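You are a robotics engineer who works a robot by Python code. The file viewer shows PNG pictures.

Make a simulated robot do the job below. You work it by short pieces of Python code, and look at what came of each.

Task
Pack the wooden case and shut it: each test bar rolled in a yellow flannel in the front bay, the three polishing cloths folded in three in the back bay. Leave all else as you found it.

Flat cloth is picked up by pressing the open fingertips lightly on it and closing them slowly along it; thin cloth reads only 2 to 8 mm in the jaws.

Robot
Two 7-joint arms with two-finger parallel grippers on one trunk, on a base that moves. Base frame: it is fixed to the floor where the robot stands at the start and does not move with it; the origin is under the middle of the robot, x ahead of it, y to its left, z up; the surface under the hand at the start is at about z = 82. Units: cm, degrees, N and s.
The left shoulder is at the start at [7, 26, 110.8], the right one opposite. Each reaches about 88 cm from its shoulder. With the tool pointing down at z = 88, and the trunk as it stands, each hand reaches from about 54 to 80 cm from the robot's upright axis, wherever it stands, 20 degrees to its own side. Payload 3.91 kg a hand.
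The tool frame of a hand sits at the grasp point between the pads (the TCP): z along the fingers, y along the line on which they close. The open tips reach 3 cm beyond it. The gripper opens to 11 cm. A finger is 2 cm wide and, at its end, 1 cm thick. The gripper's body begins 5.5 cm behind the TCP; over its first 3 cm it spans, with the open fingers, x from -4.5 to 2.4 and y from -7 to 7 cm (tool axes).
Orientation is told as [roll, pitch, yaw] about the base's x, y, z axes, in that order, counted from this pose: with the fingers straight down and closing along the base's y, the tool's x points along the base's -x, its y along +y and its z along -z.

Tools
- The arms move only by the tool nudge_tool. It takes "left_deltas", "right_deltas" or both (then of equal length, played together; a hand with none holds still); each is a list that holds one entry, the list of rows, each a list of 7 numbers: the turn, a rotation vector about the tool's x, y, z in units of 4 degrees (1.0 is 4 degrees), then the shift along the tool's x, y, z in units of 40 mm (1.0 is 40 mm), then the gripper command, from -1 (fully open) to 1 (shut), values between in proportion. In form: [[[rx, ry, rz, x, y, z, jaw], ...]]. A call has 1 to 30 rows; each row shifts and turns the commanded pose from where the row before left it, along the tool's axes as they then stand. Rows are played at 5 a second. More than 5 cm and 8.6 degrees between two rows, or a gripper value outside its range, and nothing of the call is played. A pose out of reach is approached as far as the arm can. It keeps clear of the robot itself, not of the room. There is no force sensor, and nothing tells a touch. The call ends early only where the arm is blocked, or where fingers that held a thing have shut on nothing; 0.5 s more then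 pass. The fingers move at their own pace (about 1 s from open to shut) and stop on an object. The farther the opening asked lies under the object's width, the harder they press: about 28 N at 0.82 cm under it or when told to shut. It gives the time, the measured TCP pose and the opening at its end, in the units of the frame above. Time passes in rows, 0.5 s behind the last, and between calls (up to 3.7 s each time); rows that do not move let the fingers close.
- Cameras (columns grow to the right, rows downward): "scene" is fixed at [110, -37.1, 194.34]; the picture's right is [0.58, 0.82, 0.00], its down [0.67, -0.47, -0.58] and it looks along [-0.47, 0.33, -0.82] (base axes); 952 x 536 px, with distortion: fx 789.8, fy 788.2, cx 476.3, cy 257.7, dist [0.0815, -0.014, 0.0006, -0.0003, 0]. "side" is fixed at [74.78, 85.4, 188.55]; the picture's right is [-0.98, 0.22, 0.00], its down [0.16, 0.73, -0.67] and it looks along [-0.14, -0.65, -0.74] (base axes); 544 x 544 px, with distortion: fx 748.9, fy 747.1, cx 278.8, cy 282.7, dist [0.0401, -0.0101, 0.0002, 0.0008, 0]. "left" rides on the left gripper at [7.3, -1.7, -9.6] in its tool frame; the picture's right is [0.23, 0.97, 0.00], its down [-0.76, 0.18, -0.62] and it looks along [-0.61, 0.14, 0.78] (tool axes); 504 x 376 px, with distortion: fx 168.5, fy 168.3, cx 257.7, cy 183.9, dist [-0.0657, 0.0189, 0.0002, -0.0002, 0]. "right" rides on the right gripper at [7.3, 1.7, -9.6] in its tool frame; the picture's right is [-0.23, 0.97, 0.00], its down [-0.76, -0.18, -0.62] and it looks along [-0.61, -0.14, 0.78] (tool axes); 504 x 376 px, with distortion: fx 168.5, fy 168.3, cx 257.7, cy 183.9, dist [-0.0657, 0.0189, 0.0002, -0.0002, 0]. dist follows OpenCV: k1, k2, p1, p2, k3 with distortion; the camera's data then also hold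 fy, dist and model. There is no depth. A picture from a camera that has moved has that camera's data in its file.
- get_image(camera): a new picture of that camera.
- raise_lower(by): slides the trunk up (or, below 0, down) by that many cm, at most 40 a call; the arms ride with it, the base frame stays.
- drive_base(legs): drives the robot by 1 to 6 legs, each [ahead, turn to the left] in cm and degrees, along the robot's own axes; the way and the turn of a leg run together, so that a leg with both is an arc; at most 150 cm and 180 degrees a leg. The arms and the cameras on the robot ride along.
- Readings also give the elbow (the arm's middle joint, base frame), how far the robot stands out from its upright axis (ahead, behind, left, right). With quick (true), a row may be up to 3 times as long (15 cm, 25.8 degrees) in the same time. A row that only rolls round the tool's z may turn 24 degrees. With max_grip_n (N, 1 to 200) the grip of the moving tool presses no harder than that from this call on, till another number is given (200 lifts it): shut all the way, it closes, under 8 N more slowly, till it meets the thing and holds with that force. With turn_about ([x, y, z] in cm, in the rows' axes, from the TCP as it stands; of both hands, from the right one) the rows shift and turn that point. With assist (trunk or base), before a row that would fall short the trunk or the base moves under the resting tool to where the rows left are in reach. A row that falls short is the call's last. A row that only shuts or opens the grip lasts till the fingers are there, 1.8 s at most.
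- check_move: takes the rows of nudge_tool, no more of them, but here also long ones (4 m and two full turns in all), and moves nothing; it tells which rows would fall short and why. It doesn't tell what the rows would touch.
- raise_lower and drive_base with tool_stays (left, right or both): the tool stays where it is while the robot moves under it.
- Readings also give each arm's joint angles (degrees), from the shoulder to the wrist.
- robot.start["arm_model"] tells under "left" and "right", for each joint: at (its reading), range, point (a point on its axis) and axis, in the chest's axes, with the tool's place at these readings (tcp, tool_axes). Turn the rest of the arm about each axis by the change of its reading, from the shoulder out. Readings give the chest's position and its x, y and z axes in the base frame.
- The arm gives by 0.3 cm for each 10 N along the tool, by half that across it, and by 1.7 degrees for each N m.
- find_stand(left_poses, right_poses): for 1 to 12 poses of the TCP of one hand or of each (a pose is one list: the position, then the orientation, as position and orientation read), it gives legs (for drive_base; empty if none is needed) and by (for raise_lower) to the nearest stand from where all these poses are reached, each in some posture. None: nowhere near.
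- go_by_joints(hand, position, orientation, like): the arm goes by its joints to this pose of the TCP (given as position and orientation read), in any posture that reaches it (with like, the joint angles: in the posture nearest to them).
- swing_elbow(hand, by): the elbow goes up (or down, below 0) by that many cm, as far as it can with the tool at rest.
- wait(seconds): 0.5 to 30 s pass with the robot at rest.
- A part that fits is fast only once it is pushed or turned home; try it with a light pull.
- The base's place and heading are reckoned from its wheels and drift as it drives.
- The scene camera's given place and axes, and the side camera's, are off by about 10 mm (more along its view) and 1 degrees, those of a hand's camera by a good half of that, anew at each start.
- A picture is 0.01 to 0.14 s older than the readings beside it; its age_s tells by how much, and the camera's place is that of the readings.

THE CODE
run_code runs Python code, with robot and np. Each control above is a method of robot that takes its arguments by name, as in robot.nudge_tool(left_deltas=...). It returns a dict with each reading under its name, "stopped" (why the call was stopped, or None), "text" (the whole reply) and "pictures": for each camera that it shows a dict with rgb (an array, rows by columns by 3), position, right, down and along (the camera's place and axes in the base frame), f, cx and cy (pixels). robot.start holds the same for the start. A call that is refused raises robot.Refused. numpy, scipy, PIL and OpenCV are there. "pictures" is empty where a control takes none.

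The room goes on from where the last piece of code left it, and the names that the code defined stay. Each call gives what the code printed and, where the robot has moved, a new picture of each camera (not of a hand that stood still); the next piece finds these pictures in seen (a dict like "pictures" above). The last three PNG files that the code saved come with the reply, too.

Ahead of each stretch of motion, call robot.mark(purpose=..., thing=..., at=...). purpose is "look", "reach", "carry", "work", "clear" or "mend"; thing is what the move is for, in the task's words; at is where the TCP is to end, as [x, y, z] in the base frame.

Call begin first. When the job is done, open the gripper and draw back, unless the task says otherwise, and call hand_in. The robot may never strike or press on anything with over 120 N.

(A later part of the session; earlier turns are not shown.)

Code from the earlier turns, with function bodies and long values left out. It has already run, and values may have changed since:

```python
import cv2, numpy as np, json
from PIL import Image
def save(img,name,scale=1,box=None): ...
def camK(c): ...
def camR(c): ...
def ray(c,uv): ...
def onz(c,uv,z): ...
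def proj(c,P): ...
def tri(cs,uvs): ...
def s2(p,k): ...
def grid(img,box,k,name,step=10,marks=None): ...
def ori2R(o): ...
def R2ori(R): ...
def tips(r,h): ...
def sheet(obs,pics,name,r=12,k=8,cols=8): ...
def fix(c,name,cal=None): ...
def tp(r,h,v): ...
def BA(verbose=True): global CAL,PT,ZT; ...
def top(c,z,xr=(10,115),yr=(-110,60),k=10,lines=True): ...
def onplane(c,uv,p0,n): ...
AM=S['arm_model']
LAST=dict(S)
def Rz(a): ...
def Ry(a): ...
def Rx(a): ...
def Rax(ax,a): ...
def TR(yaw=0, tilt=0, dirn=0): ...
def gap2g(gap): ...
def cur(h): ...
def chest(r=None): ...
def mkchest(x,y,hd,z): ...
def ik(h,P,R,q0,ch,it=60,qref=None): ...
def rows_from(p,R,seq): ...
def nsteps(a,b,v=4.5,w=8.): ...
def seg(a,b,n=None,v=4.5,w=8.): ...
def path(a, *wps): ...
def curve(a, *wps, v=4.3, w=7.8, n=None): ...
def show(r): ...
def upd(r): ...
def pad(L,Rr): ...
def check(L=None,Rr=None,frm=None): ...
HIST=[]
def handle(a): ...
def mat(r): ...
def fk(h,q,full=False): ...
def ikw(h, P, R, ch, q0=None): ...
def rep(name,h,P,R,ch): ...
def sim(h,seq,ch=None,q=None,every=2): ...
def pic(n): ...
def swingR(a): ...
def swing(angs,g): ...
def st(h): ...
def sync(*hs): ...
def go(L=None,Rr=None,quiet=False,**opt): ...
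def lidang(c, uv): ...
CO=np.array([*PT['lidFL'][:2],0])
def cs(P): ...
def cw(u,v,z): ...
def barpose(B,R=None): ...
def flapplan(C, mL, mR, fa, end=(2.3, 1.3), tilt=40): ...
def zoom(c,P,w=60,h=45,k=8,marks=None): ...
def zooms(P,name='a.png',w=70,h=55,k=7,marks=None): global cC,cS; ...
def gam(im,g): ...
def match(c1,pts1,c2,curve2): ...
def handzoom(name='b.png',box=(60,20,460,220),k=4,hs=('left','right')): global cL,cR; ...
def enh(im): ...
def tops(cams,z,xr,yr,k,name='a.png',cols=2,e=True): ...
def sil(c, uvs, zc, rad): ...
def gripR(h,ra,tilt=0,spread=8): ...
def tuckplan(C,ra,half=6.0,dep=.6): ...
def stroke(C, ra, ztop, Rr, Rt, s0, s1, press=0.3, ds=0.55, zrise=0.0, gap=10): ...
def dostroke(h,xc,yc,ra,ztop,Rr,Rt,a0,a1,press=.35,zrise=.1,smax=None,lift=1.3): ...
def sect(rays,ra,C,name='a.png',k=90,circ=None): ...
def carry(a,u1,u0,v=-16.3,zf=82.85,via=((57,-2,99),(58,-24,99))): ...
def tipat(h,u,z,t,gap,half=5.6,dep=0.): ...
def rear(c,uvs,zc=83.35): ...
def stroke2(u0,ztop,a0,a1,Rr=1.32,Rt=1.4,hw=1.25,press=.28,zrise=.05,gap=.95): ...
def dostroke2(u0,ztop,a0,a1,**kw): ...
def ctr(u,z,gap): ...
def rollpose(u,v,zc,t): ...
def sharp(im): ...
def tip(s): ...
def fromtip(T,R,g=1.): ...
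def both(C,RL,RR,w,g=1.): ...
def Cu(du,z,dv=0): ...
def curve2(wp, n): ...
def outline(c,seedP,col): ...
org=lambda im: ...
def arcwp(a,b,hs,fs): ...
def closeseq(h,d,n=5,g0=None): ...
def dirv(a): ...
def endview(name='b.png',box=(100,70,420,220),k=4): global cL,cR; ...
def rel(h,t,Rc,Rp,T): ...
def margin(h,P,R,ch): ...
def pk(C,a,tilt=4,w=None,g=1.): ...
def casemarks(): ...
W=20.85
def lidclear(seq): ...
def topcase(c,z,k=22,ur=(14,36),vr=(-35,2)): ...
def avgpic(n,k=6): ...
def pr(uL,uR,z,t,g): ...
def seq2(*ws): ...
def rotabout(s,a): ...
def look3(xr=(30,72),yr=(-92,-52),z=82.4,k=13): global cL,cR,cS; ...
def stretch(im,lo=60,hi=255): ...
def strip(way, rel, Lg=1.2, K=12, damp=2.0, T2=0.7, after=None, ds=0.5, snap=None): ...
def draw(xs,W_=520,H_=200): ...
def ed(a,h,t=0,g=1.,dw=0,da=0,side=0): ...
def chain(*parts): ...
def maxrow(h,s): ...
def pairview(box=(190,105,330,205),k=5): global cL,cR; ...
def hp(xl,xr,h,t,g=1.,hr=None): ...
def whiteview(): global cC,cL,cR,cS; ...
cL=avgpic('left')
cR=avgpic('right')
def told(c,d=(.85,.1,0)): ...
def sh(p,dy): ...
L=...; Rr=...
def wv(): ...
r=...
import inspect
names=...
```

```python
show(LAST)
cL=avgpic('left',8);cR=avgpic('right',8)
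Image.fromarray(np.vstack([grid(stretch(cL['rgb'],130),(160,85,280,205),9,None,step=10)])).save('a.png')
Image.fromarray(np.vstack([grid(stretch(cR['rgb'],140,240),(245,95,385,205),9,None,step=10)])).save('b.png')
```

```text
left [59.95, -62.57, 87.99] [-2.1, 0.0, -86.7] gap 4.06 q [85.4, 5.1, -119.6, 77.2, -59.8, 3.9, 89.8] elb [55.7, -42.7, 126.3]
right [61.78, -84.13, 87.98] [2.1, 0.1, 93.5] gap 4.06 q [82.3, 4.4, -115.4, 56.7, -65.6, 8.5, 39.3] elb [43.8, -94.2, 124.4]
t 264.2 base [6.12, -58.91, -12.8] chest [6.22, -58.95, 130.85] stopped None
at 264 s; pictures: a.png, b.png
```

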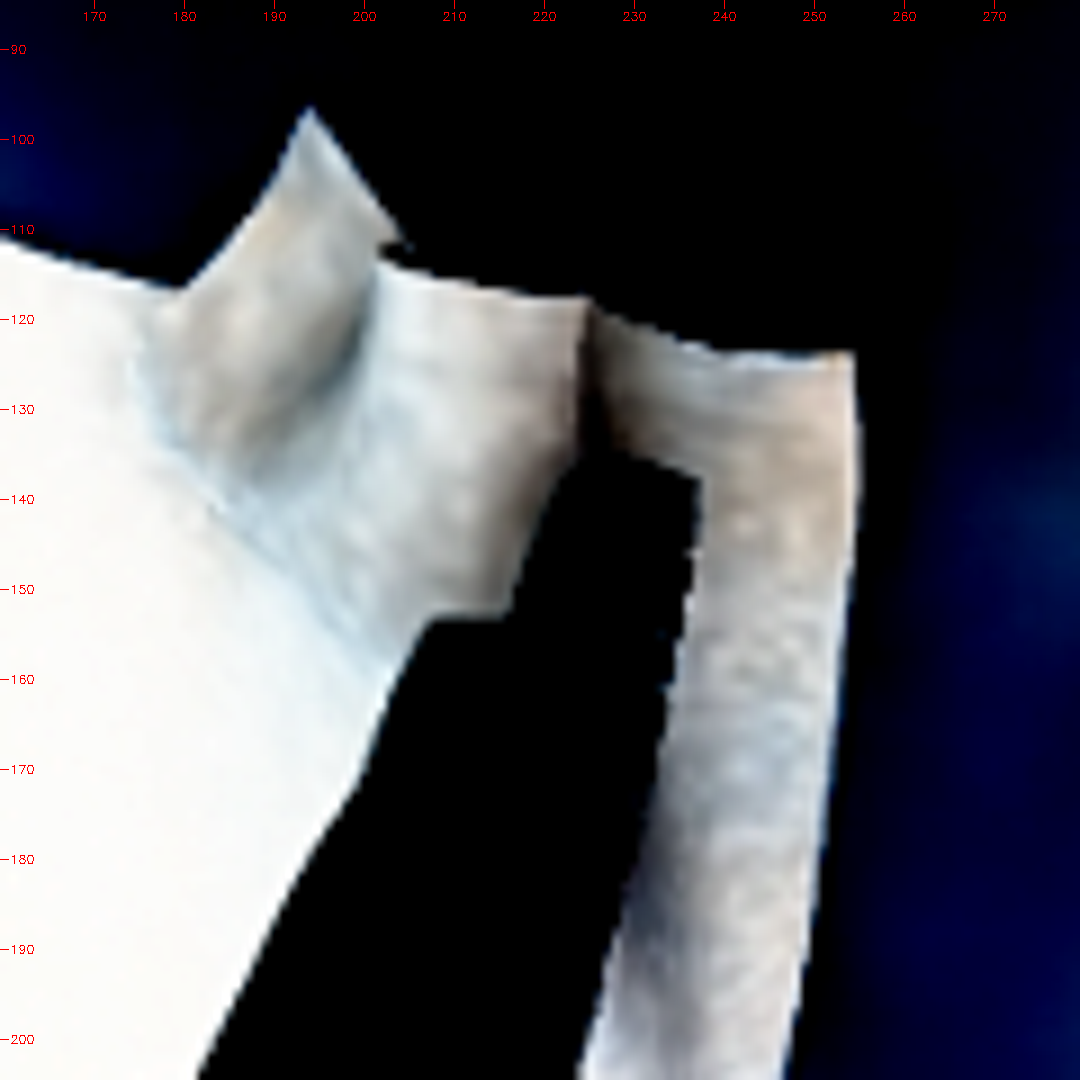

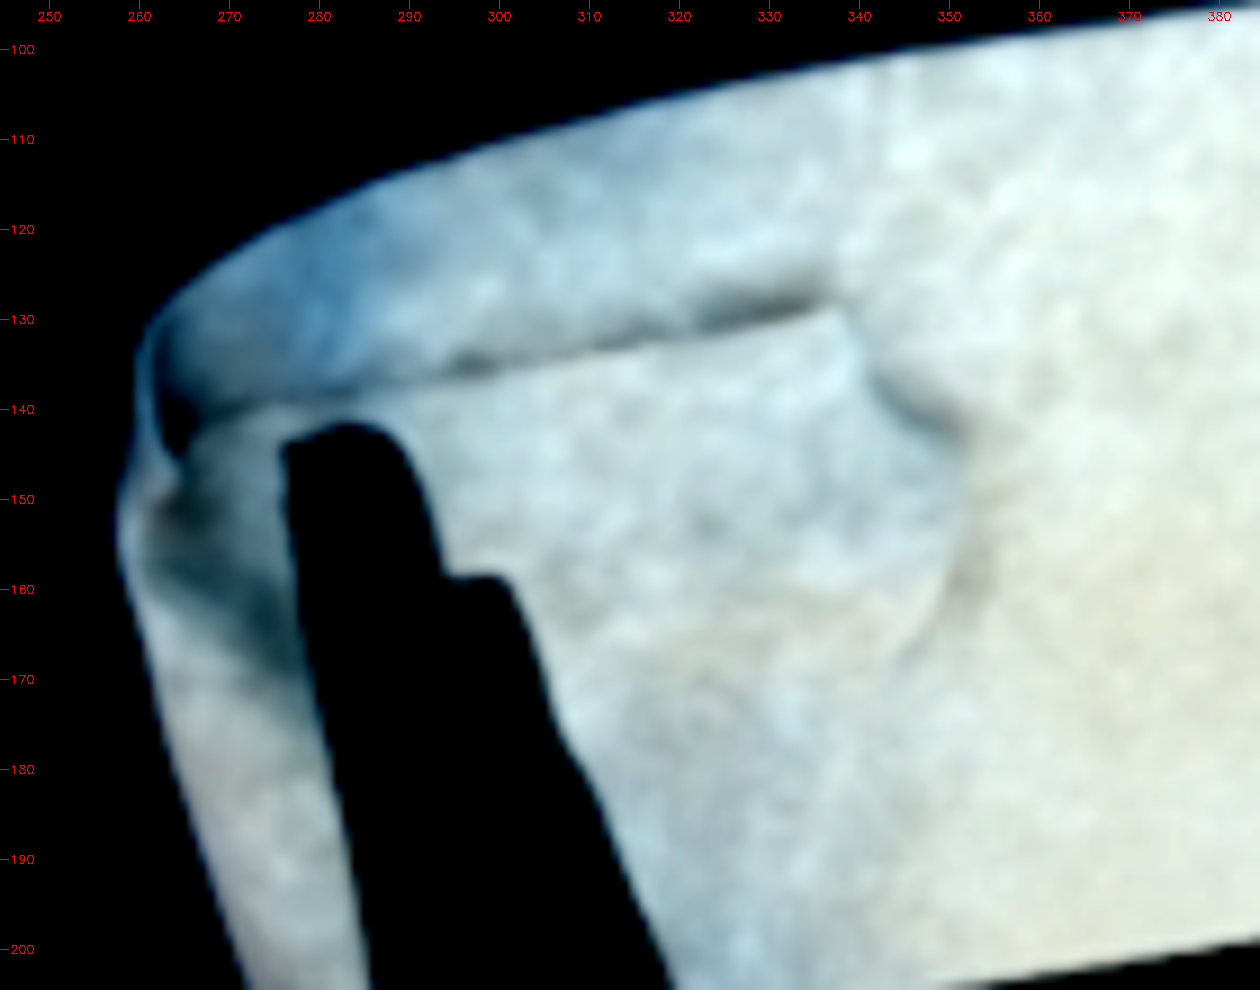

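```python
import time,shutil
print(shutil.which('gcc'), shutil.which('cc'))
try:
    import numba;print('numba')
except Exception as e: print(e)
print({k:v for k,v in LAST.items() if k not in('text',)})
print(AM['left']['range'],AM['right']['range'])
print('W',W,'CO',CO)
print([ (h['t'],h['robot x, y, heading'],h['chest position'][2],h['left_position'],h['right_position']) for h in HIST if h['robot x, y, heading'][2]>5][-8:])
```

```text
0.9753, 0.0002], [0.0002, -0.0002, 1.0]], 'pictures': {'scene': {'position': array([110.  , -37.1 , 194.34]), 'right': array([0.58, 0.82, 0.  ]), 'down': array([ 0.67, -0.47, -0.58]), 'along': array([-0.47,  0.33, -0.82]), 'f': 789.8, 'cx': 476.3, 'cy': 257.7, 'fy': 788.2, 'dist': array([ 0.08, -0.01,  0.  , -0.  ,  0.  ]), 'model': 'radial', 'age_s': 0.101, 'rgb': array([[[ 92, 122, 139],
        [ 88, 118, 134],
        [ 86, 116, 132],
        ...,
        [  3,  14,  24],
        [  3,  14,  23],
        [  4,  16,  24]],

       [[ 87, 116, 132],
        [ 84, 113, 129],
        [ 83, 111, 127],
        ...,
        [  4,  15,  24],
        [  4,  15,  24],
        [  4,  16,  25]],

       [[ 82, 110, 126],
        [ 79, 108, 123],
        [ 80, 108, 123],
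        ...,
        [  3,  15,  23],
        [  4,  15,  24],
        [  4,  15,  25]],

       ...,

       [[222, 225, 223],
        [222, 225, 223],
        [222, 225, 223],
        ...,
        [ 90, 112, 171],
        [ 90, 113, 172],
        [ 89, 111, 170]],

       [[220, 223, 222],
        [221, 224, 222],
        [221, 224, 222],
        ...,
        [ 90, 111, 171],
        [ 90, 111, 171],
        [ 89, 111, 170]],

       [[222, 225, 224],
        [222, 225, 224],
        [223, 226, 224],
        ...,
        [ 90, 110, 171],
        [ 91, 111, 172],
        [ 90, 110, 170]]], shape=(536, 952, 3), dtype=uint8)}, 'right': {'position': array([ 29.55, -10.35, 109.95]), 'right': array([0.22, 0.97, 0.  ]), 'down': array([ 0.76, -0.17,  0.62]), 'along': array([ 0.61, -0.14, -0.78]), 'f': 168.5, 'cx': 257.7, 'cy': 183.9, 'fy': 168.3, 'dist': array([-0.07,  0.02,  0.  , -0.  ,  0.  ]), 'model': 'radial', 'age_s': 0.083, 'rgb': array([[[ 64,  80,  89],
        [ 66,  83,  92],
        [ 64,  82,  92],
        ...,
        [244, 214,  79],
        [247, 218,  83],
        [247, 218,  83]],

       [[ 61,  78,  88],
        [ 62,  80,  90],
        [ 63,  80,  90],
        ...,
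        [244, 214,  81],
        [245, 216,  82],
        [246, 216,  82]],

       [[ 59,  76,  87],
        [ 62,  79,  88],
        [ 62,  79,  88],
        ...,
        [247, 218,  84],
        [246, 217,  83],
        [244, 216,  81]],

       ...,

       [[ 56,  32,  14],
        [ 54,  31,  13],
        [ 49,  27,   9],
        ...,
        [  6,  21,  23],
        [  8,  22,  24],
        [  8,  21,  24]],

       [[ 57,  32,   7],
        [ 54,  29,   5],
        [ 53,  28,   4],
        ...,
        [  7,  22,  24],
        [  8,  21,  23],
        [  8,  21,  24]],

       [[ 55,  29,   3],
        [ 55,  29,   3],
        [ 54,  27,   2],
        ...,
        [  9,  24,  26],
        [  7,  21,  24],
        [  9,  23,  24]]], shape=(376, 504, 3), dtype=uint8)}, 'left': {'position': array([ 49.88,  25.77, 113.19]), 'right': array([-0.23,  0.97, -0.  ]), 'down': array([0.76, 0.18, 0.62]), 'along': array([ 0.61,  0.14, -0.78]), 'f': 168.5, 'cx': 257.7, 'cy': 183.9, 'fy': 168.3, 'dist': array([-0.07,  0.02,  0.  , -0.  ,  0.  ]), 'model': 'radial', 'age_s': 0.087, 'rgb': array([[[191, 208, 233],
        [189, 206, 230],
        [191, 209, 232],
        ...,
        [124, 146, 158],
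        [128, 150, 161],
        [129, 151, 162]],

       [[192, 210, 233],
        [191, 208, 232],
        [192, 209, 232],
        ...,
        [126, 148, 160],
        [127, 149, 161],
        [127, 150, 161]],

       [[193, 211, 232],
        [193, 210, 234],
        [192, 208, 233],
        ...,
        [128, 150, 160],
        [127, 149, 160],
        [124, 146, 158]],

       ...,

       [[ 43,  51,  52],
        [ 43,  51,  51],
        [ 42,  50,  50],
        ...,
        [ 66,  84,  91],
        [ 65,  84,  91],
        [ 66,  85,  93]],

       [[ 44,  52,  51],
        [ 45,  52,  53],
        [ 43,  51,  51],
        ...,
        [ 61,  79,  86],
        [ 63,  82,  89],
        [ 64,  83,  91]],

       [[ 44,  52,  51],
        [ 44,  51,  52],
        [ 43,  52,  51],
        ...,
        [ 59,  77,  85],
        [ 62,  80,  88],
        [ 66,  83,  90]]], shape=(376, 504, 3), dtype=uint8)}, 'side': {'position': array([ 74.78,  85.4 , 188.55]), 'right': array([-0.98,  0.22,  0.  ]), 'down': array([ 0.16,  0.73, -0.67]), 'along': array([-0.14, -0.65, -0.74]), 'f': 748.9, 'cx': 278.8, 'cy': 282.7, 'fy': 747.1, 'dist': array([ 0.04, -0.01,  0.  ,  0.  ,  0.  ]), 'model': 'radial', 'age_s': 0.089, 'rgb': array([[[123, 115,  17],
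        [125, 117,  19],
        [126, 119,  23],
        ...,
        [100, 123, 131],
        [ 92, 115, 125],
        [ 92, 113, 123]],

       [[128, 119,  22],
        [127, 120,  23],
        [123, 115,  21],
        ...,
        [ 99, 120, 130],
        [ 97, 118, 128],
        [ 98, 119, 129]],

       [[126, 118,  20],
        [130, 121,  25],
        [128, 120,  26],
        ...,
        [100, 121, 132],
        [ 97, 119, 128],
        [101, 122, 132]],

       ...,

       [[ 41, 105, 122],
        [ 41, 105, 121],
        [ 40, 104, 121],
        ...,
        [ 86, 118, 152],
        [ 84, 118, 151],
        [ 89, 121, 155]],

       [[ 37, 100, 117],
        [ 42, 106, 122],
        [ 39, 103, 120],
        ...,
        [ 89, 120, 153],
        [ 86, 120, 154],
        [ 86, 119, 154]],

       [[ 37, 105, 118],
        [ 44, 109, 124],
        [ 42, 106, 122],
        ...,
        [ 88, 118, 153],
        [ 86, 118, 153],
        [ 87, 119, 153]]], shape=(544, 544, 3), dtype=uint8)}}, 'arm_model': {'left': {'at': [129.72, 24.68, -126.98, 86.61, -74.52, 36.49, 145.11], 'range': [[-66.0, 170.0], [-23.0, 147.0], [-147.0, 147.0], [2.0, 144.0], [-84.0, 84.0], [-115.0, 115.0], [-172.0, 172.0]], 'point': [[6.98, 18.77, 0.01], [6.98, 26.01, 0.01], [14.91, 30.75, 6.6], [35.41, 39.56, 21.21], [53.27, 24.74, 18.08], [57.05, 27.38, 11.84], [57.05, 27.38, 6.34]], 'axis': [[0.0, -1.0, -0.0001], [-0.6392, 0.0, 0.769], [-0.6988, -0.4176, -0.5808], [0.3174, 0.5466, -0.7749], [-0.6596, -0.4598, -0.5946], [-0.5719, 0.8203, 0.0], [0.0002, 0.0001, 1.0]], 'slides': [False, False, False, False, False, False, False], 'tcp': [57.05, 27.38, -7.16], 'tool_axes': [[-1.0, 0.0002, 0.0002], [0.0002, 1.0, -0.0001], [-0.0002, -0.0001, -1.0]]}, 'right': {'at': [122.93, 20.07, -93.72, 132.39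, -73.84, 27.69, -154.88], 'range': [[-66.0, 170.0], [-23.0, 147.0], [-147.0, 147.0], [2.0, 144.0], [-84.0, 84.0], [-115.0, 115.0], [-172.0, 172.0]], 'point': [[6.98, -18.78, 0.01], [6.98, -26.02, 0.01], [15.93, -29.92, 5.81], [37.81, -36.1, 19.74], [33.49, -13.49, 15.46], [36.76, -11.95, 8.6], [36.77, -11.95, 3.1]], 'axis': [[0.0, -1.0, -0.0001], [0.5438, 0.0, -0.8392], [0.7882, -0.3432, 0.5108], [-0.524, 0.0609, 0.8496], [0.7997, 0.3785, 0.4661], [-0.4274, 0.9041, -0.0008], [0.0017, 0.0, -1.0]], 'slides': [False, False, False, False, False, False, False], 'tcp': [36.79, -11.95, -10.4], 'tool_axes': [[-1.0, -0.0033, -0.0017], [-0.0033, 1.0, 0.0], [0.0017, 0.0, -1.0]]}}, "left joints allow a turn about the tool's z of": [270.0, -90.0], "right joints allow a turn about the tool's z of": [150.0, -230.0]}
[[-66.0, 170.0], [-23.0, 147.0], [-147.0, 147.0], [2.0, 144.0], [-84.0, 84.0], [-115.0, 115.0], [-172.0, 172.0]] [[-66.0, 170.0], [-23.0, 147.0], [-147.0, 147.0], [2.0, 144.0], [-84.0, 84.0], [-115.0, 115.0], [-172.0, 172.0]]
W 20.85 CO [ 36.36 -23.21   0.  ]
[(78.4, [0.22, -0.07, 32.6], 130.68, [37.0, 42.94, 98.96], [43.47, -38.89, 88.54]), (83.2, [0.22, -0.07, 32.6], 130.51, [36.97, 42.95, 98.97], [81.71, -4.51, 92.9]), (84.9, [0.22, -0.07, 32.6], 130.51, [36.99, 42.92, 98.98], [84.0, -4.52, 87.29]), (90.0, [0.22, -0.07, 32.6], 130.79, [37.02, 42.95, 98.95], [31.92, 19.97, 89.88]), (217.6, [6.13, -59.47, 13.7], 130.64, [59.42, -27.12, 87.28], [61.44, -47.76, 87.29]), (218.7, [6.13, -59.47, 13.7], 130.95, [58.23, -27.2, 87.52], [59.0, -47.99, 87.85]), (222.1, [6.13, -59.47, 13.7], 130.86, [56.51, -27.38, 97.01], [58.55, -48.1, 97.1]), (225.6, [6.13, -59.47, 13.7], 130.83, [36.22, -49.71, 96.0], [46.02, -65.69, 96.07])]
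at 264 s; pictures: none, as the robot has not moved
```

```python
print(shutil.which('gcc'), shutil.which('cc'))
try:
    import numba;print('numba')
except Exception as e: print(e)
print(list(LAST.keys()))
for k in LAST:
    if 'stand' in k or 'ahead' in k: print(k,LAST[k])
for h in HIST:
    if 195<h['t']<232: print(h['t'],h['robot x, y, heading'],h['chest position'][2],h['left_position'],h['left_orientation'],h['left_finger_gap'],h['right_position'],h['right_orientation'],h['right_finger_gap'])
```

```text
None None
No module named 'numba'
['stopped', 'text', 't', 'left_position', 'left_orientation', 'left_finger_gap', 'left_joint angles', 'left_elbow', 'right_position', 'right_orientation', 'right_finger_gap', 'right_joint angles', 'right_elbow', 'trunk travel left (down, up)', 'robot x, y, heading', 'stands out', 'chest position', 'chest axes', 'pictures', 'arm_model', "left joints allow a turn about the tool's z of", "right joints allow a turn about the tool's z of"]
stands out [66.0, 28.0, 34.0, 34.0]
196.3 [-0.26, 0.19, -9.2] 130.75 [43.84, 11.24, 87.57] [4.3, -0.1, -80.5] 5.41 [47.31, -9.42, 87.52] [-4.1, -0.1, 99.5] 5.46
197.7 [-0.25, 0.19, -9.2] 130.75 [43.97, 11.17, 85.25] [4.2, -0.2, -80.6] 5.62 [47.45, -9.28, 85.31] [-4.1, -0.1, 99.4] 5.64
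199.8 [-0.27, 0.19, -9.2] 130.75 [45.94, 11.51, 85.24] [4.1, 0.2, -80.8] 1.27 [49.41, -8.94, 85.35] [-3.9, -0.2, 99.4] 0.88
201.9 [-0.26, 0.19, -9.2] 130.78 [45.47, 6.13, 103.01] [4.2, 0.1, -99.9] 1.25 [41.94, -14.41, 102.93] [-4.1, 0.1, 80.2] 0.34
217.6 [6.13, -59.47, 13.7] 130.64 [59.42, -27.12, 87.28] [15.2, 0.0, -84.5] 0.65 [61.44, -47.76, 87.29] [-15.2, -0.2, 95.5] 0.34
218.7 [6.13, -59.47, 13.7] 130.95 [58.23, -27.2, 87.52] [10.0, 0.0, -84.5] 0.62 [59.0, -47.99, 87.85] [-10.1, -0.1, 95.5] 0.34
222.1 [6.13, -59.47, 13.7] 130.86 [56.51, -27.38, 97.01] [4.1, -0.1, -84.5] 2.63 [58.55, -48.1, 97.1] [-4.1, 0.0, 95.6] 2.63
225.6 [6.13, -59.47, 13.7] 130.83 [36.22, -49.71, 96.0] [-0.3, 0.1, -148.5] 4.24 [46.02, -65.69, 96.07] [0.0, 0.2, 178.8] 4.21
229.2 [6.13, -58.91, -12.8] 130.74 [36.54, -64.18, 85.14] [0.0, 0.2, -172.0] 4.24 [38.27, -82.84, 85.19] [0.3, 0.1, -176.9] 4.19
231.3 [6.12, -58.91, -12.8] 130.82 [36.67, -65.39, 85.14] [-0.1, 0.0, -172.2] 0.26 [38.16, -81.39, 85.19] [-0.1, 0.5, -177.0] 0.26
at 264 s; pictures: none, as the robot has not moved
```

```python
def strip2(way,Lt=29.7,sa=9.5,dp=2.1,Lg=1.2,mu=.8,damp=3.,snaps=(),rel=.6,th=.45,ds=.5):
    # way rows: t,u,z,tilt (z above the pile). flap (s<sa) on the robot's side. batch of one
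    n=int(round(Lt/ds))+1;s=np.arange(n)*ds;way=np.array(way,float);B=981*Lg**3;dt=2.5e-4
    held=abs(s-sa)<=dp+1e-6
    def hold(t):
        u_,z_,a=[np.interp(t,way[:,0],way[:,i]) for i in(1,2,3)];a=np.radians(a);d=np.array([np.sin(a),-np.cos(a)]);nn=np.array([np.cos(a),np.sin(a)])
        return np.array([u_,z_])+(abs(s-sa)-dp)[:,None]*d+np.sign(s-sa)[:,None]*nn*th/2
    x=hold(0);vel=0*x;T1=way[-1,0];out=[];sn=list(snaps)+[T1-dt]
    I,J=np.meshgrid(np.arange(n),np.arange(n-1),indexing='ij');okp=(abs(I-J-.5)>3.6)
    for it in range(int((T1+rel)/dt)):
        t=it*dt;H=t<T1
        e=np.diff(x,axis=0);l2=(e**2).sum(1);tha=np.arctan2(e[:-1,0]*e[1:,1]-e[:-1,1]*e[1:,0],(e[:-1]*e[1:]).sum(1))
        M=B*tha/ds;nn=np.c_[-e[:,1],e[:,0]]/l2[:,None];F=0*x
        F[2:]-=M[:,None]*nn[1:];F[1:-1]+=M[:,None]*(nn[1:]+nn[:-1]);F[:-2]-=M[:,None]*nn[:-1]
        vel+=dt*(F/ds-[0,981]-(damp if H else 15)*vel);vel[1:-1]+=.02*(vel[2:]+vel[:-2]-2*vel[1:-1]);p=x+dt*vel
        if it%20==0:
            mid=(x[1:]+x[:-1])/2;D=np.linalg.norm(x[:,None]-mid[None],axis=2);ci,cj=np.nonzero(okp&(D<th+.45))
        hx=hold(t) if H else None
        for k in range(2):
            if H: p[held]=hx[held]
            for o in(0,1):
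                e=p[o+1::2]-p[o:-1:2];l=np.linalg.norm(e,axis=1)[:,None];c=.5*(l-ds)*e/l;p[o:-1:2]+=c;p[o+1::2]-=c
            if len(ci):
                a=p[cj];e=p[cj+1]-a;w=((p[ci]-a)*e).sum(1)/(e*e).sum(1);wc=np.clip(w,0,1);d=p[ci]-a-wc[:,None]*e;l=np.linalg.norm(d,axis=1)+1e-9;m=(l<th)&(w>-.2)&(w<1.2)
                if m.any():
                    i,j,wc_,nr,pen=ci[m],cj[m],wc[m][:,None],d[m]/l[m][:,None],(th-l[m])[:,None]*.3
                    rv=(p[i]-x[i])-((1-wc_)*(p[j]-x[j])+wc_*(p[j+1]-x[j+1]));tg=np.c_[-nr[:,1],nr[:,0]];vt=(rv*tg).sum(1)[:,None]
                    c=nr*pen-tg*np.sign(vt)*np.minimum(abs(vt)*.25,mu*pen)
                    np.add.at(p,i,c);np.add.at(p,j,-c*(1-wc_));np.add.at(p,j+1,-c*wc_)
            pen=np.maximum(-p[:,1],0);p[:,1]+=pen;d=p[:,0]-x[:,0];p[:,0]-=np.sign(d)*np.minimum(abs(d),mu*pen)
            p[:,0]=np.where(p[:,1]<5,np.maximum(p[:,0],17.3),p[:,0]);p[:,0]=np.minimum(p[:,0],32)
        if H: p[held]=hx[held]
        vel=(p-x)/dt;x=p
        if sn and t>=sn[0]: out.append(x.copy());sn.pop(0)
    return out+[x]
def draw2(sets,name='a.png',k=16):
    rows=[]
    for out in sets:
        ims=[]
        for x in out:
            im=np.full((21*k,17*k,3),255,'u1')
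            for u_ in(20,25,30): cv2.line(im,(int((u_-16)*k),0),(int((u_-16)*k),21*k),(220,220,220),1)
            cv2.polylines(im,[np.c_[(x[:,0]-16)*k,(20-x[:,1])*k].astype('i4')],False,(200,0,0),2);im[:,0]=0;im[-1]=0;ims.append(im)
        rows.append(np.hstack(ims))
    Image.fromarray(np.vstack(rows)).save(name)
t0=time.time()
wA=[(0,18.5,19.5,10),(.3,18.5,19.5,10),(.6,19,18.3,12),(1.0,21.5,16.5,16),(2.2,29.2,8.6,25),(2.5,28.7,8.0,25),(3.0,26,6.3,22),(4.0,21.6,1.6,12)]
oA=strip2(wA,snaps=(1.0,2.2,3.0,3.5));print(time.time()-t0)
draw2([oA])
def rep(x,ds=.5):
    i1=np.argmin(x[:36,0]);i2=25+np.argmax(x[25:,0]);print('edge0',x[0],'h1 s',i1*ds,x[i1],'h2 s',i2*ds,x[i2],'edge1',x[-1],'top',x[:,1].max().round(1))
rep(oA[-1])
```

```text
6.239884853363037
edge0 [28.22  0.45] h1 s 9.0 [19.46  0.98] h2 s 20.0 [29.63  0.5 ] edge1 [20.34  0.  ] top 1.6
at 264 s; pictures: a.png
```

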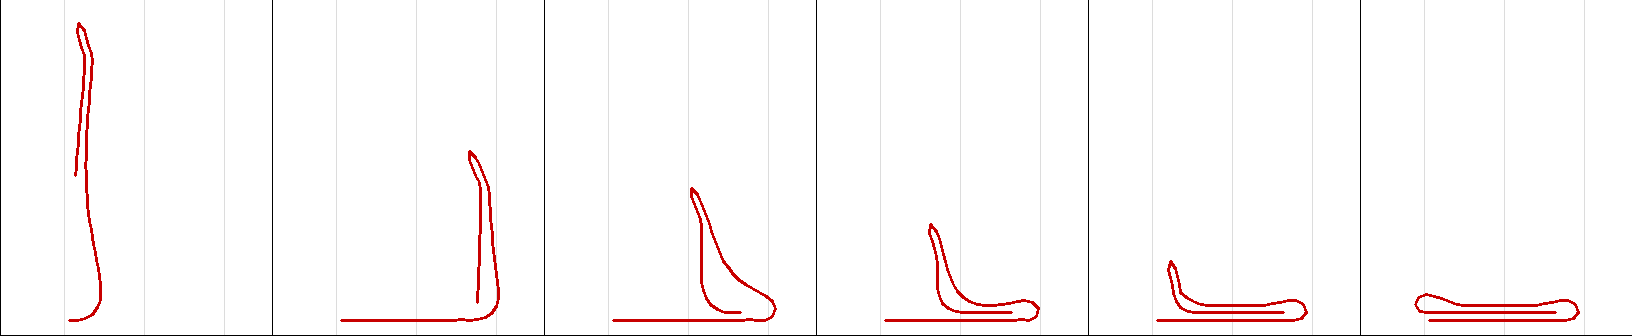

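```python
def wp2(xl,yl,xr,yr,h,t,g,a=1.2,dz=.08):
    return fromtip([xl,yl,82+h],TR(a-90,t,a),g),fromtip([xr,yr,82+h+dz],TR(a+90,t,a),g)
g42=gap2g(4.2)
L,Rr=chain(([wp2(55,-63.2,56,-83.5,3.0,-4,g42),wp2(51.2,-63.7,51.2,-83.0,2.2,-6,g42),wp2(50.8,-63.8,50.8,-83.0,.58,-6,g42)],6),
           ([wp2(50.9,-63.8,50.9,-83.0,.56,-6,g42)],1),
           ([wp2(56.3,-63.8,56.0,-83.0,.56,-6,g42)],5),
           ([wp2(56.4,-63.8,56.2,-83.0,2.6,-5,g42),wp2(54.5,-64,54.5,-83.8,3.4,-2,g42),wp2(52.3,-64.3,52.8,-84.6,2.6,0,g42)],5))
print(maxrow('left',L),maxrow('right',Rr));check(L,Rr)
robot.mark(purpose='mend',thing='white polishing cloth',at=[52.3,-64.3,87.6])
r=go(L,Rr)
cL=avgpic('left',5);cR=avgpic('right',5);cS=pic('side')
tops([told(cS),cL,cR],82.3,(36,70),(-90,-56),15,'a.png',cols=3,e=False)
Image.fromarray(np.vstack([grid(stretch(cL['rgb'],110),(130,60,400,200),5,None,step=20),grid(stretch(cR['rgb'],100,250),(120,60,390,200),5,None,step=20)])).save('b.png')
```

```text
(np.float64(1.9), np.float64(1.8)) (np.float64(1.9), np.float64(2.3))
every row is in reach
left [52.31, -64.4, 87.57] [0.1, -0.1, -88.9] gap 4.32 q [84.2, 3.0, -118.1, 91.6, -61.7, -6.6, 102.2] elb [55.3, -44.1, 125.6]
right [52.8, -84.64, 87.7] [0.0, 0.0, 91.1] gap 4.06 q [80.8, 17.6, -110.0, 88.1, -66.9, -8.0, 56.6] elb [40.8, -102.3, 123.8]
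t 268.7 base [6.12, -58.91, -12.8] chest [6.23, -58.93, 130.8] stopped None
left miss [ 0.01 -0.1  -0.03] 0.2 gap 4.32
right miss [ 0.   -0.04  0.02] 0.1 gap 4.06
at 269 s; pictures: scene, right, left, side, a.png, b.png
```

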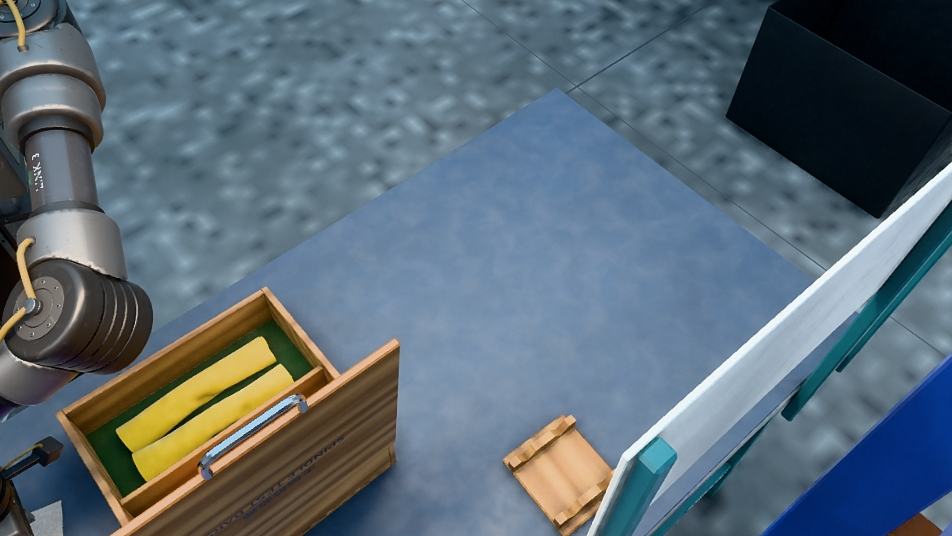

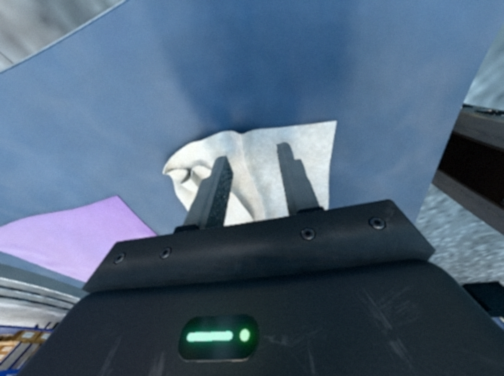

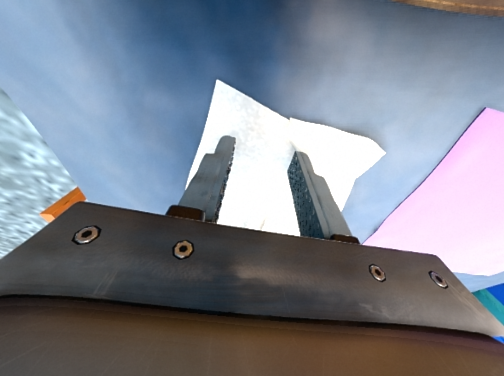

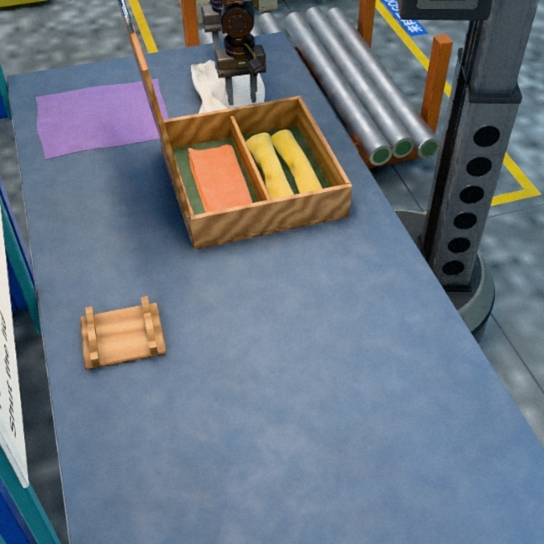

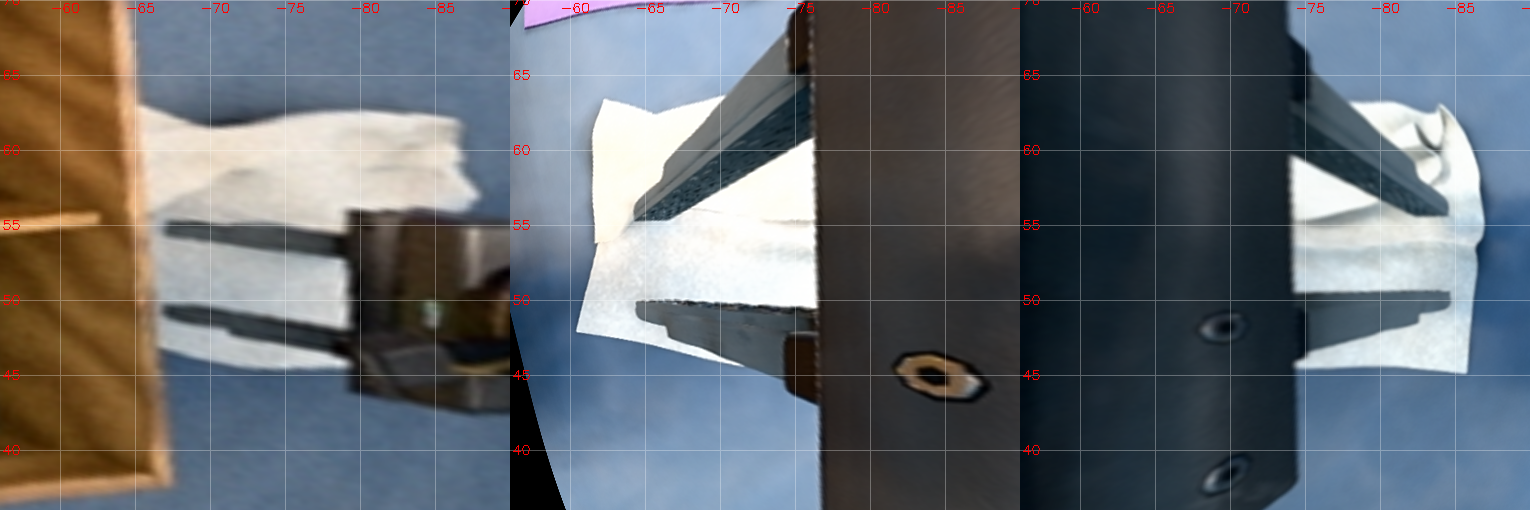

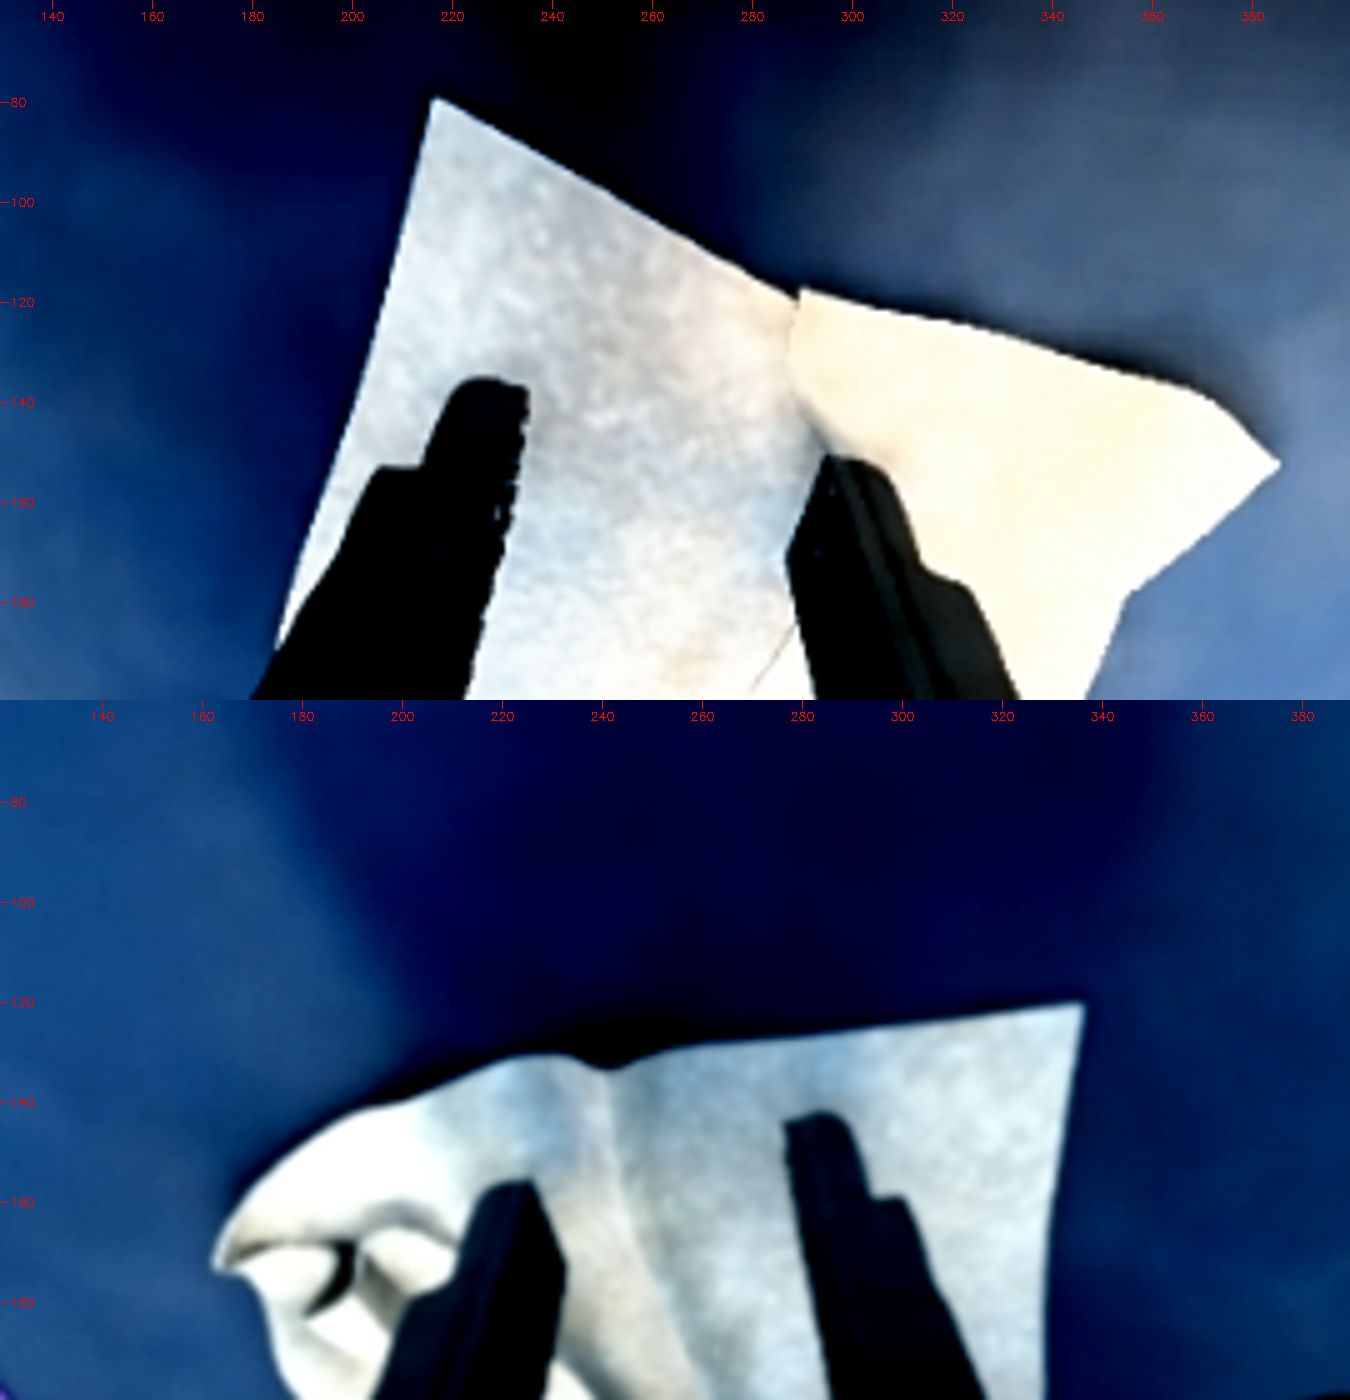

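```python
s0=fix(dict(robot.start['pictures']['side']),'side')
Image.fromarray(np.hstack([grid(s0['rgb'],(170,30,340,150),5,None),grid(avgpic('side',8)['rgb'],(180,40,280,120),7,None)[:600].copy() if False else np.pad(grid(avgpic('side',8)['rgb'],(180,45,280,120),8,None),((0,0),(0,0),(0,0)))])).save('a.png')
im=cL['rgb'].astype(float)
b=np.clip((im[...,2]-200)*255/55,0,255).astype('u1')
grid(np.dstack([b]*3),(240,100,400,230),8,'b.png')
grid(stretch(cR['rgb'],120,255),(150,115,300,230),8,'c.png')
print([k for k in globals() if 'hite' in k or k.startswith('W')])
```

```text
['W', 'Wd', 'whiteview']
at 269 s; pictures: a.png, b.png, c.png
```

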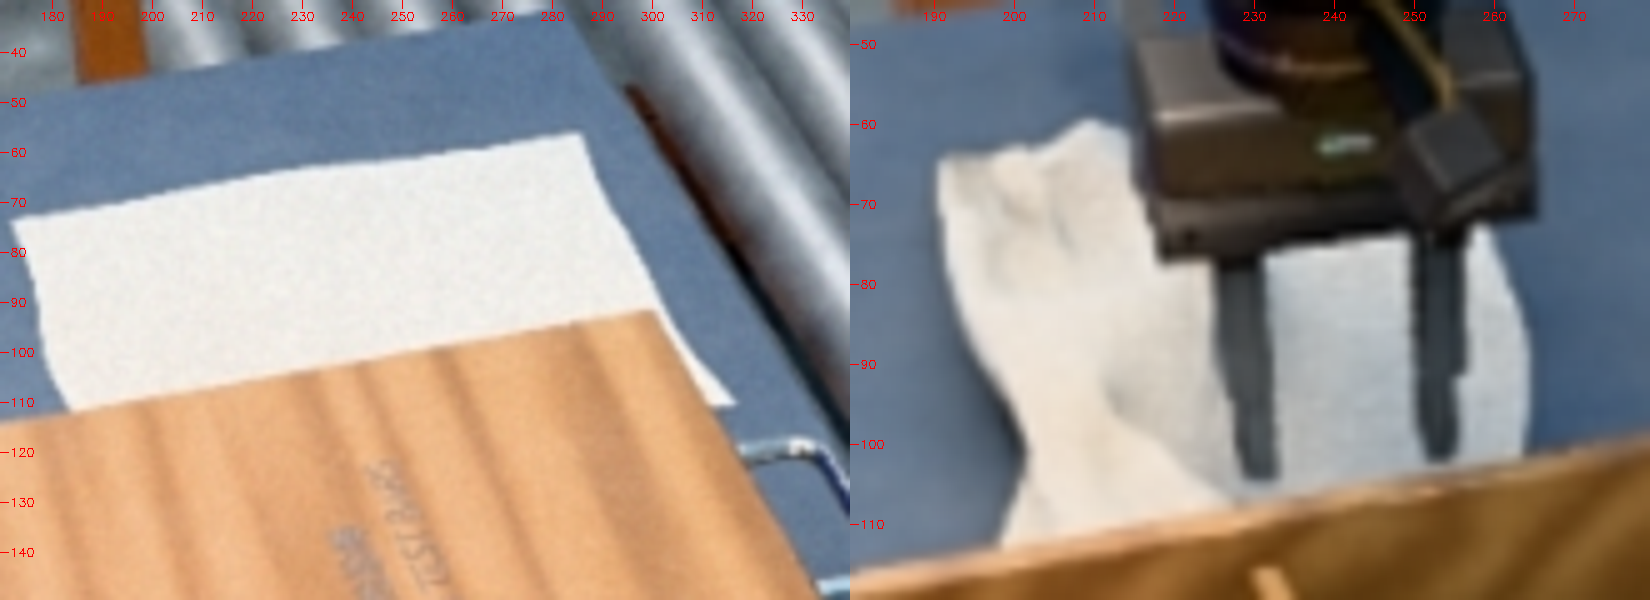

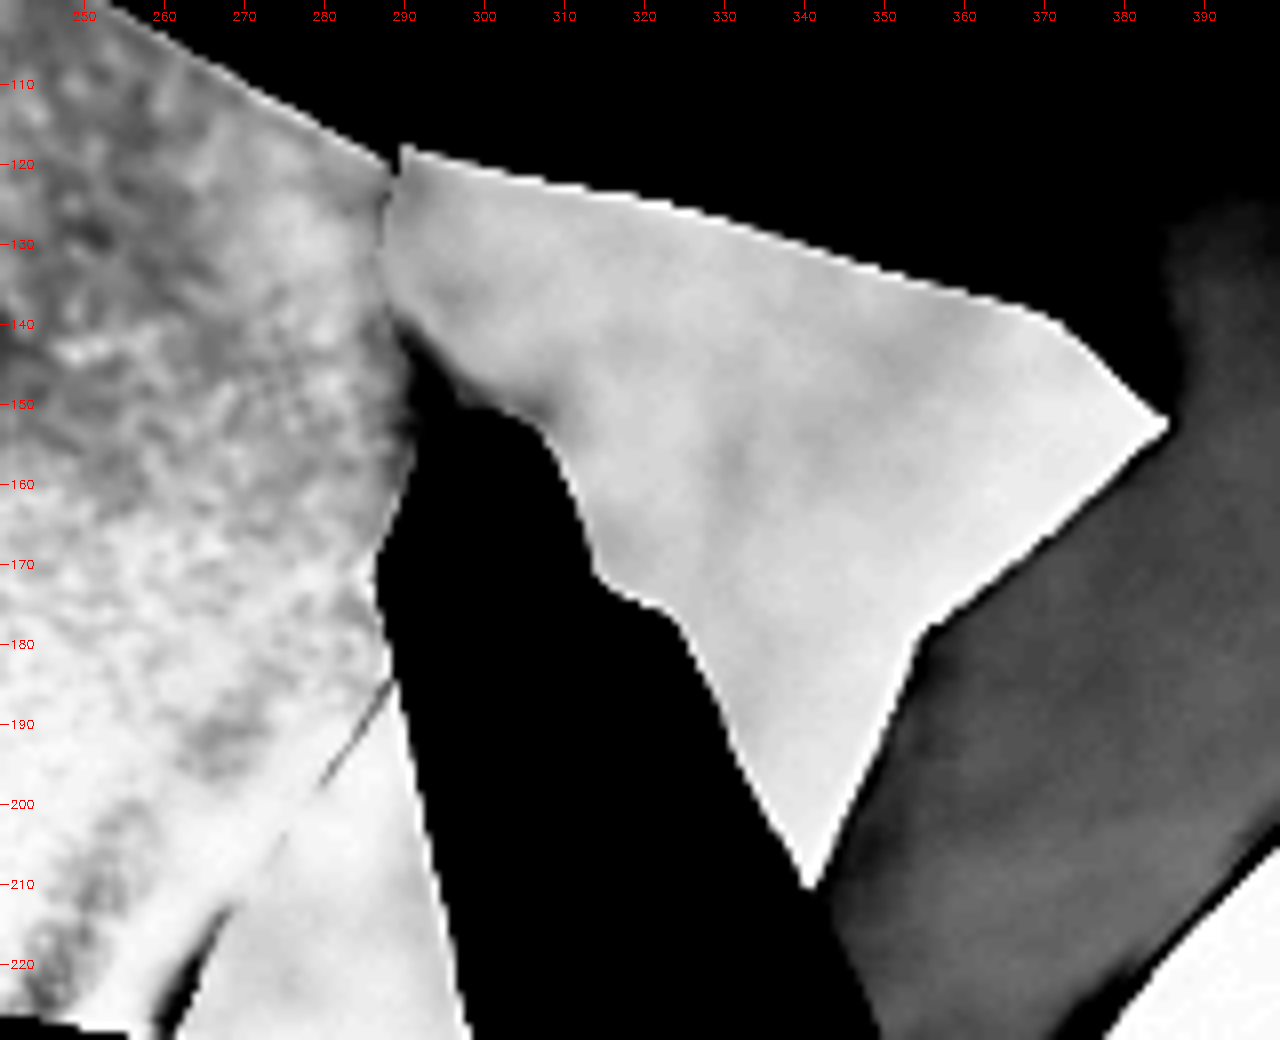

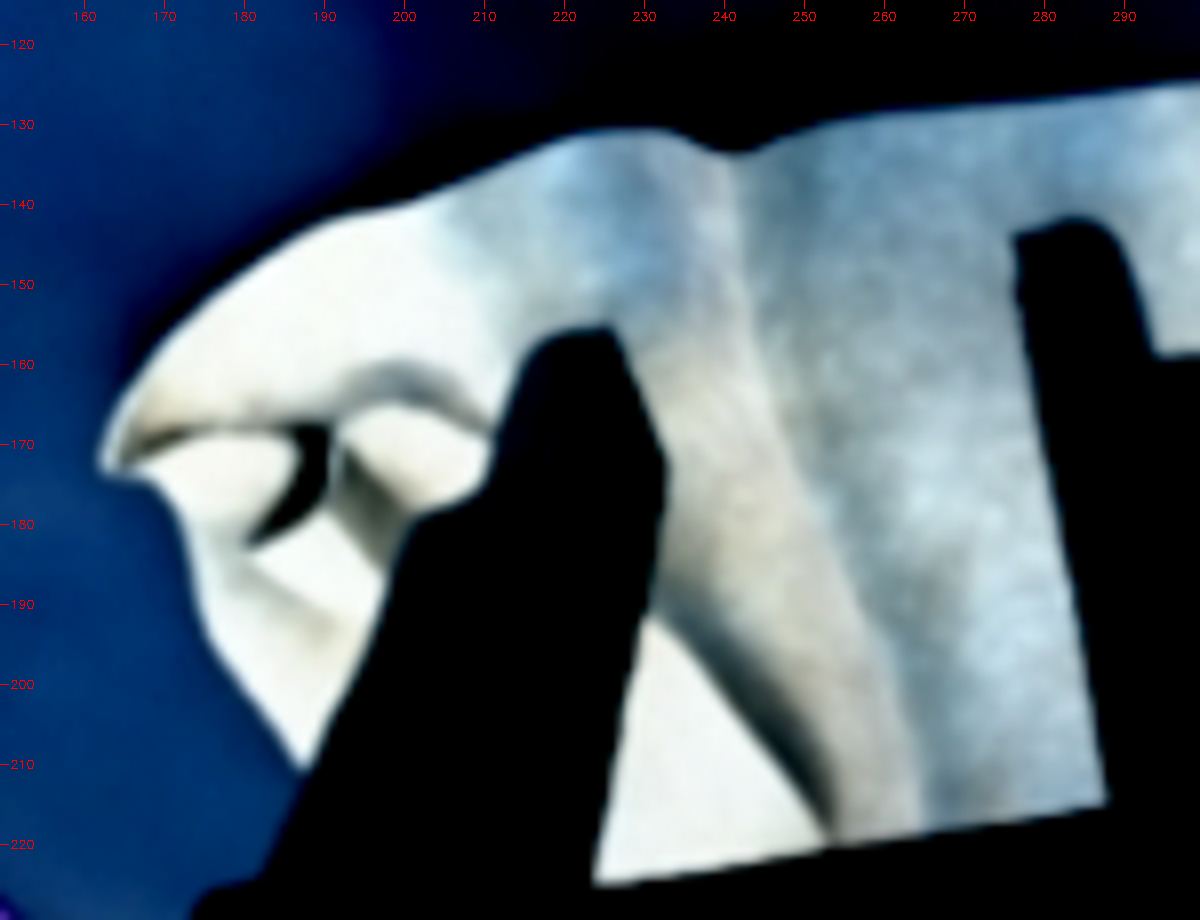

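```python
P=onz(s0,[(172,73.5),(286,56),(316.5,110.3)],82.2);print(P,np.linalg.norm(P[0]-P[1]),np.linalg.norm(P[1]-P[2]))
print('L near edge',onz(cL,[(216.5,79),(208,120),(201,140),(185,187)],82.2))
print('L side',onz(cL,[(289,120),(290,118)],82.2),onz(cL,[(290,118),(288,138),(296,148),(308,150),(288,185),(260,230)],82.7))
print('R near edge',onz(cR,[(336.5,120),(331,155),(328,195)],82.2))
print('R side',onz(cR,[(290,126),(254,129),(242,133),(228,130),(200,140)],82.3))
print('R F1',onz(cR,[(210,169),(200,165),(231,191),(253,219)],82.7))
im=cR['rgb'];grid(stretch(im,100,255),(140,100,360,240),6,'b.png')
grid(stretch(cL['rgb'],150,255),(160,60,400,240),6,'a.png')
```

```text
[[ 66.37 -83.58  82.2 ]
 [ 36.3  -85.69  82.2 ]
 [ 34.23 -60.67  82.2 ]] 30.142762095028413 25.105016889716698
L near edge [[ 47.9  -60.41  82.2 ]
 [ 47.55 -63.49  82.2 ]
 [ 47.08 -65.39  82.2 ]
 [ 45.61 -71.28  82.2 ]]
L side [[ 53.87 -61.88  82.2 ]
 [ 53.89 -61.71  82.2 ]] [[ 53.76 -61.58  82.7 ]
 [ 54.18 -63.16  82.7 ]
 [ 55.16 -63.84  82.7 ]
 [ 56.24 -63.74  82.7 ]
 [ 55.93 -67.85  82.7 ]
 [ 55.11 -75.79  82.7 ]]
R near edge [[ 45.06 -85.73  82.2 ]
 [ 45.41 -82.25  82.2 ]
 [ 45.51 -76.76  82.2 ]]
R side [[ 49.14 -86.07  82.3 ]
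 [ 52.3  -86.48  82.3 ]
 [ 53.44 -86.36  82.3 ]
 [ 54.59 -86.9   82.3 ]
 [ 57.45 -86.59  82.3 ]]
R F1 [[ 57.59 -83.57  82.7 ]
 [ 58.39 -84.24  82.7 ]
 [ 56.42 -80.28  82.7 ]
 [ 55.14 -75.05  82.7 ]]
at 269 s; pictures: b.png, a.png
```

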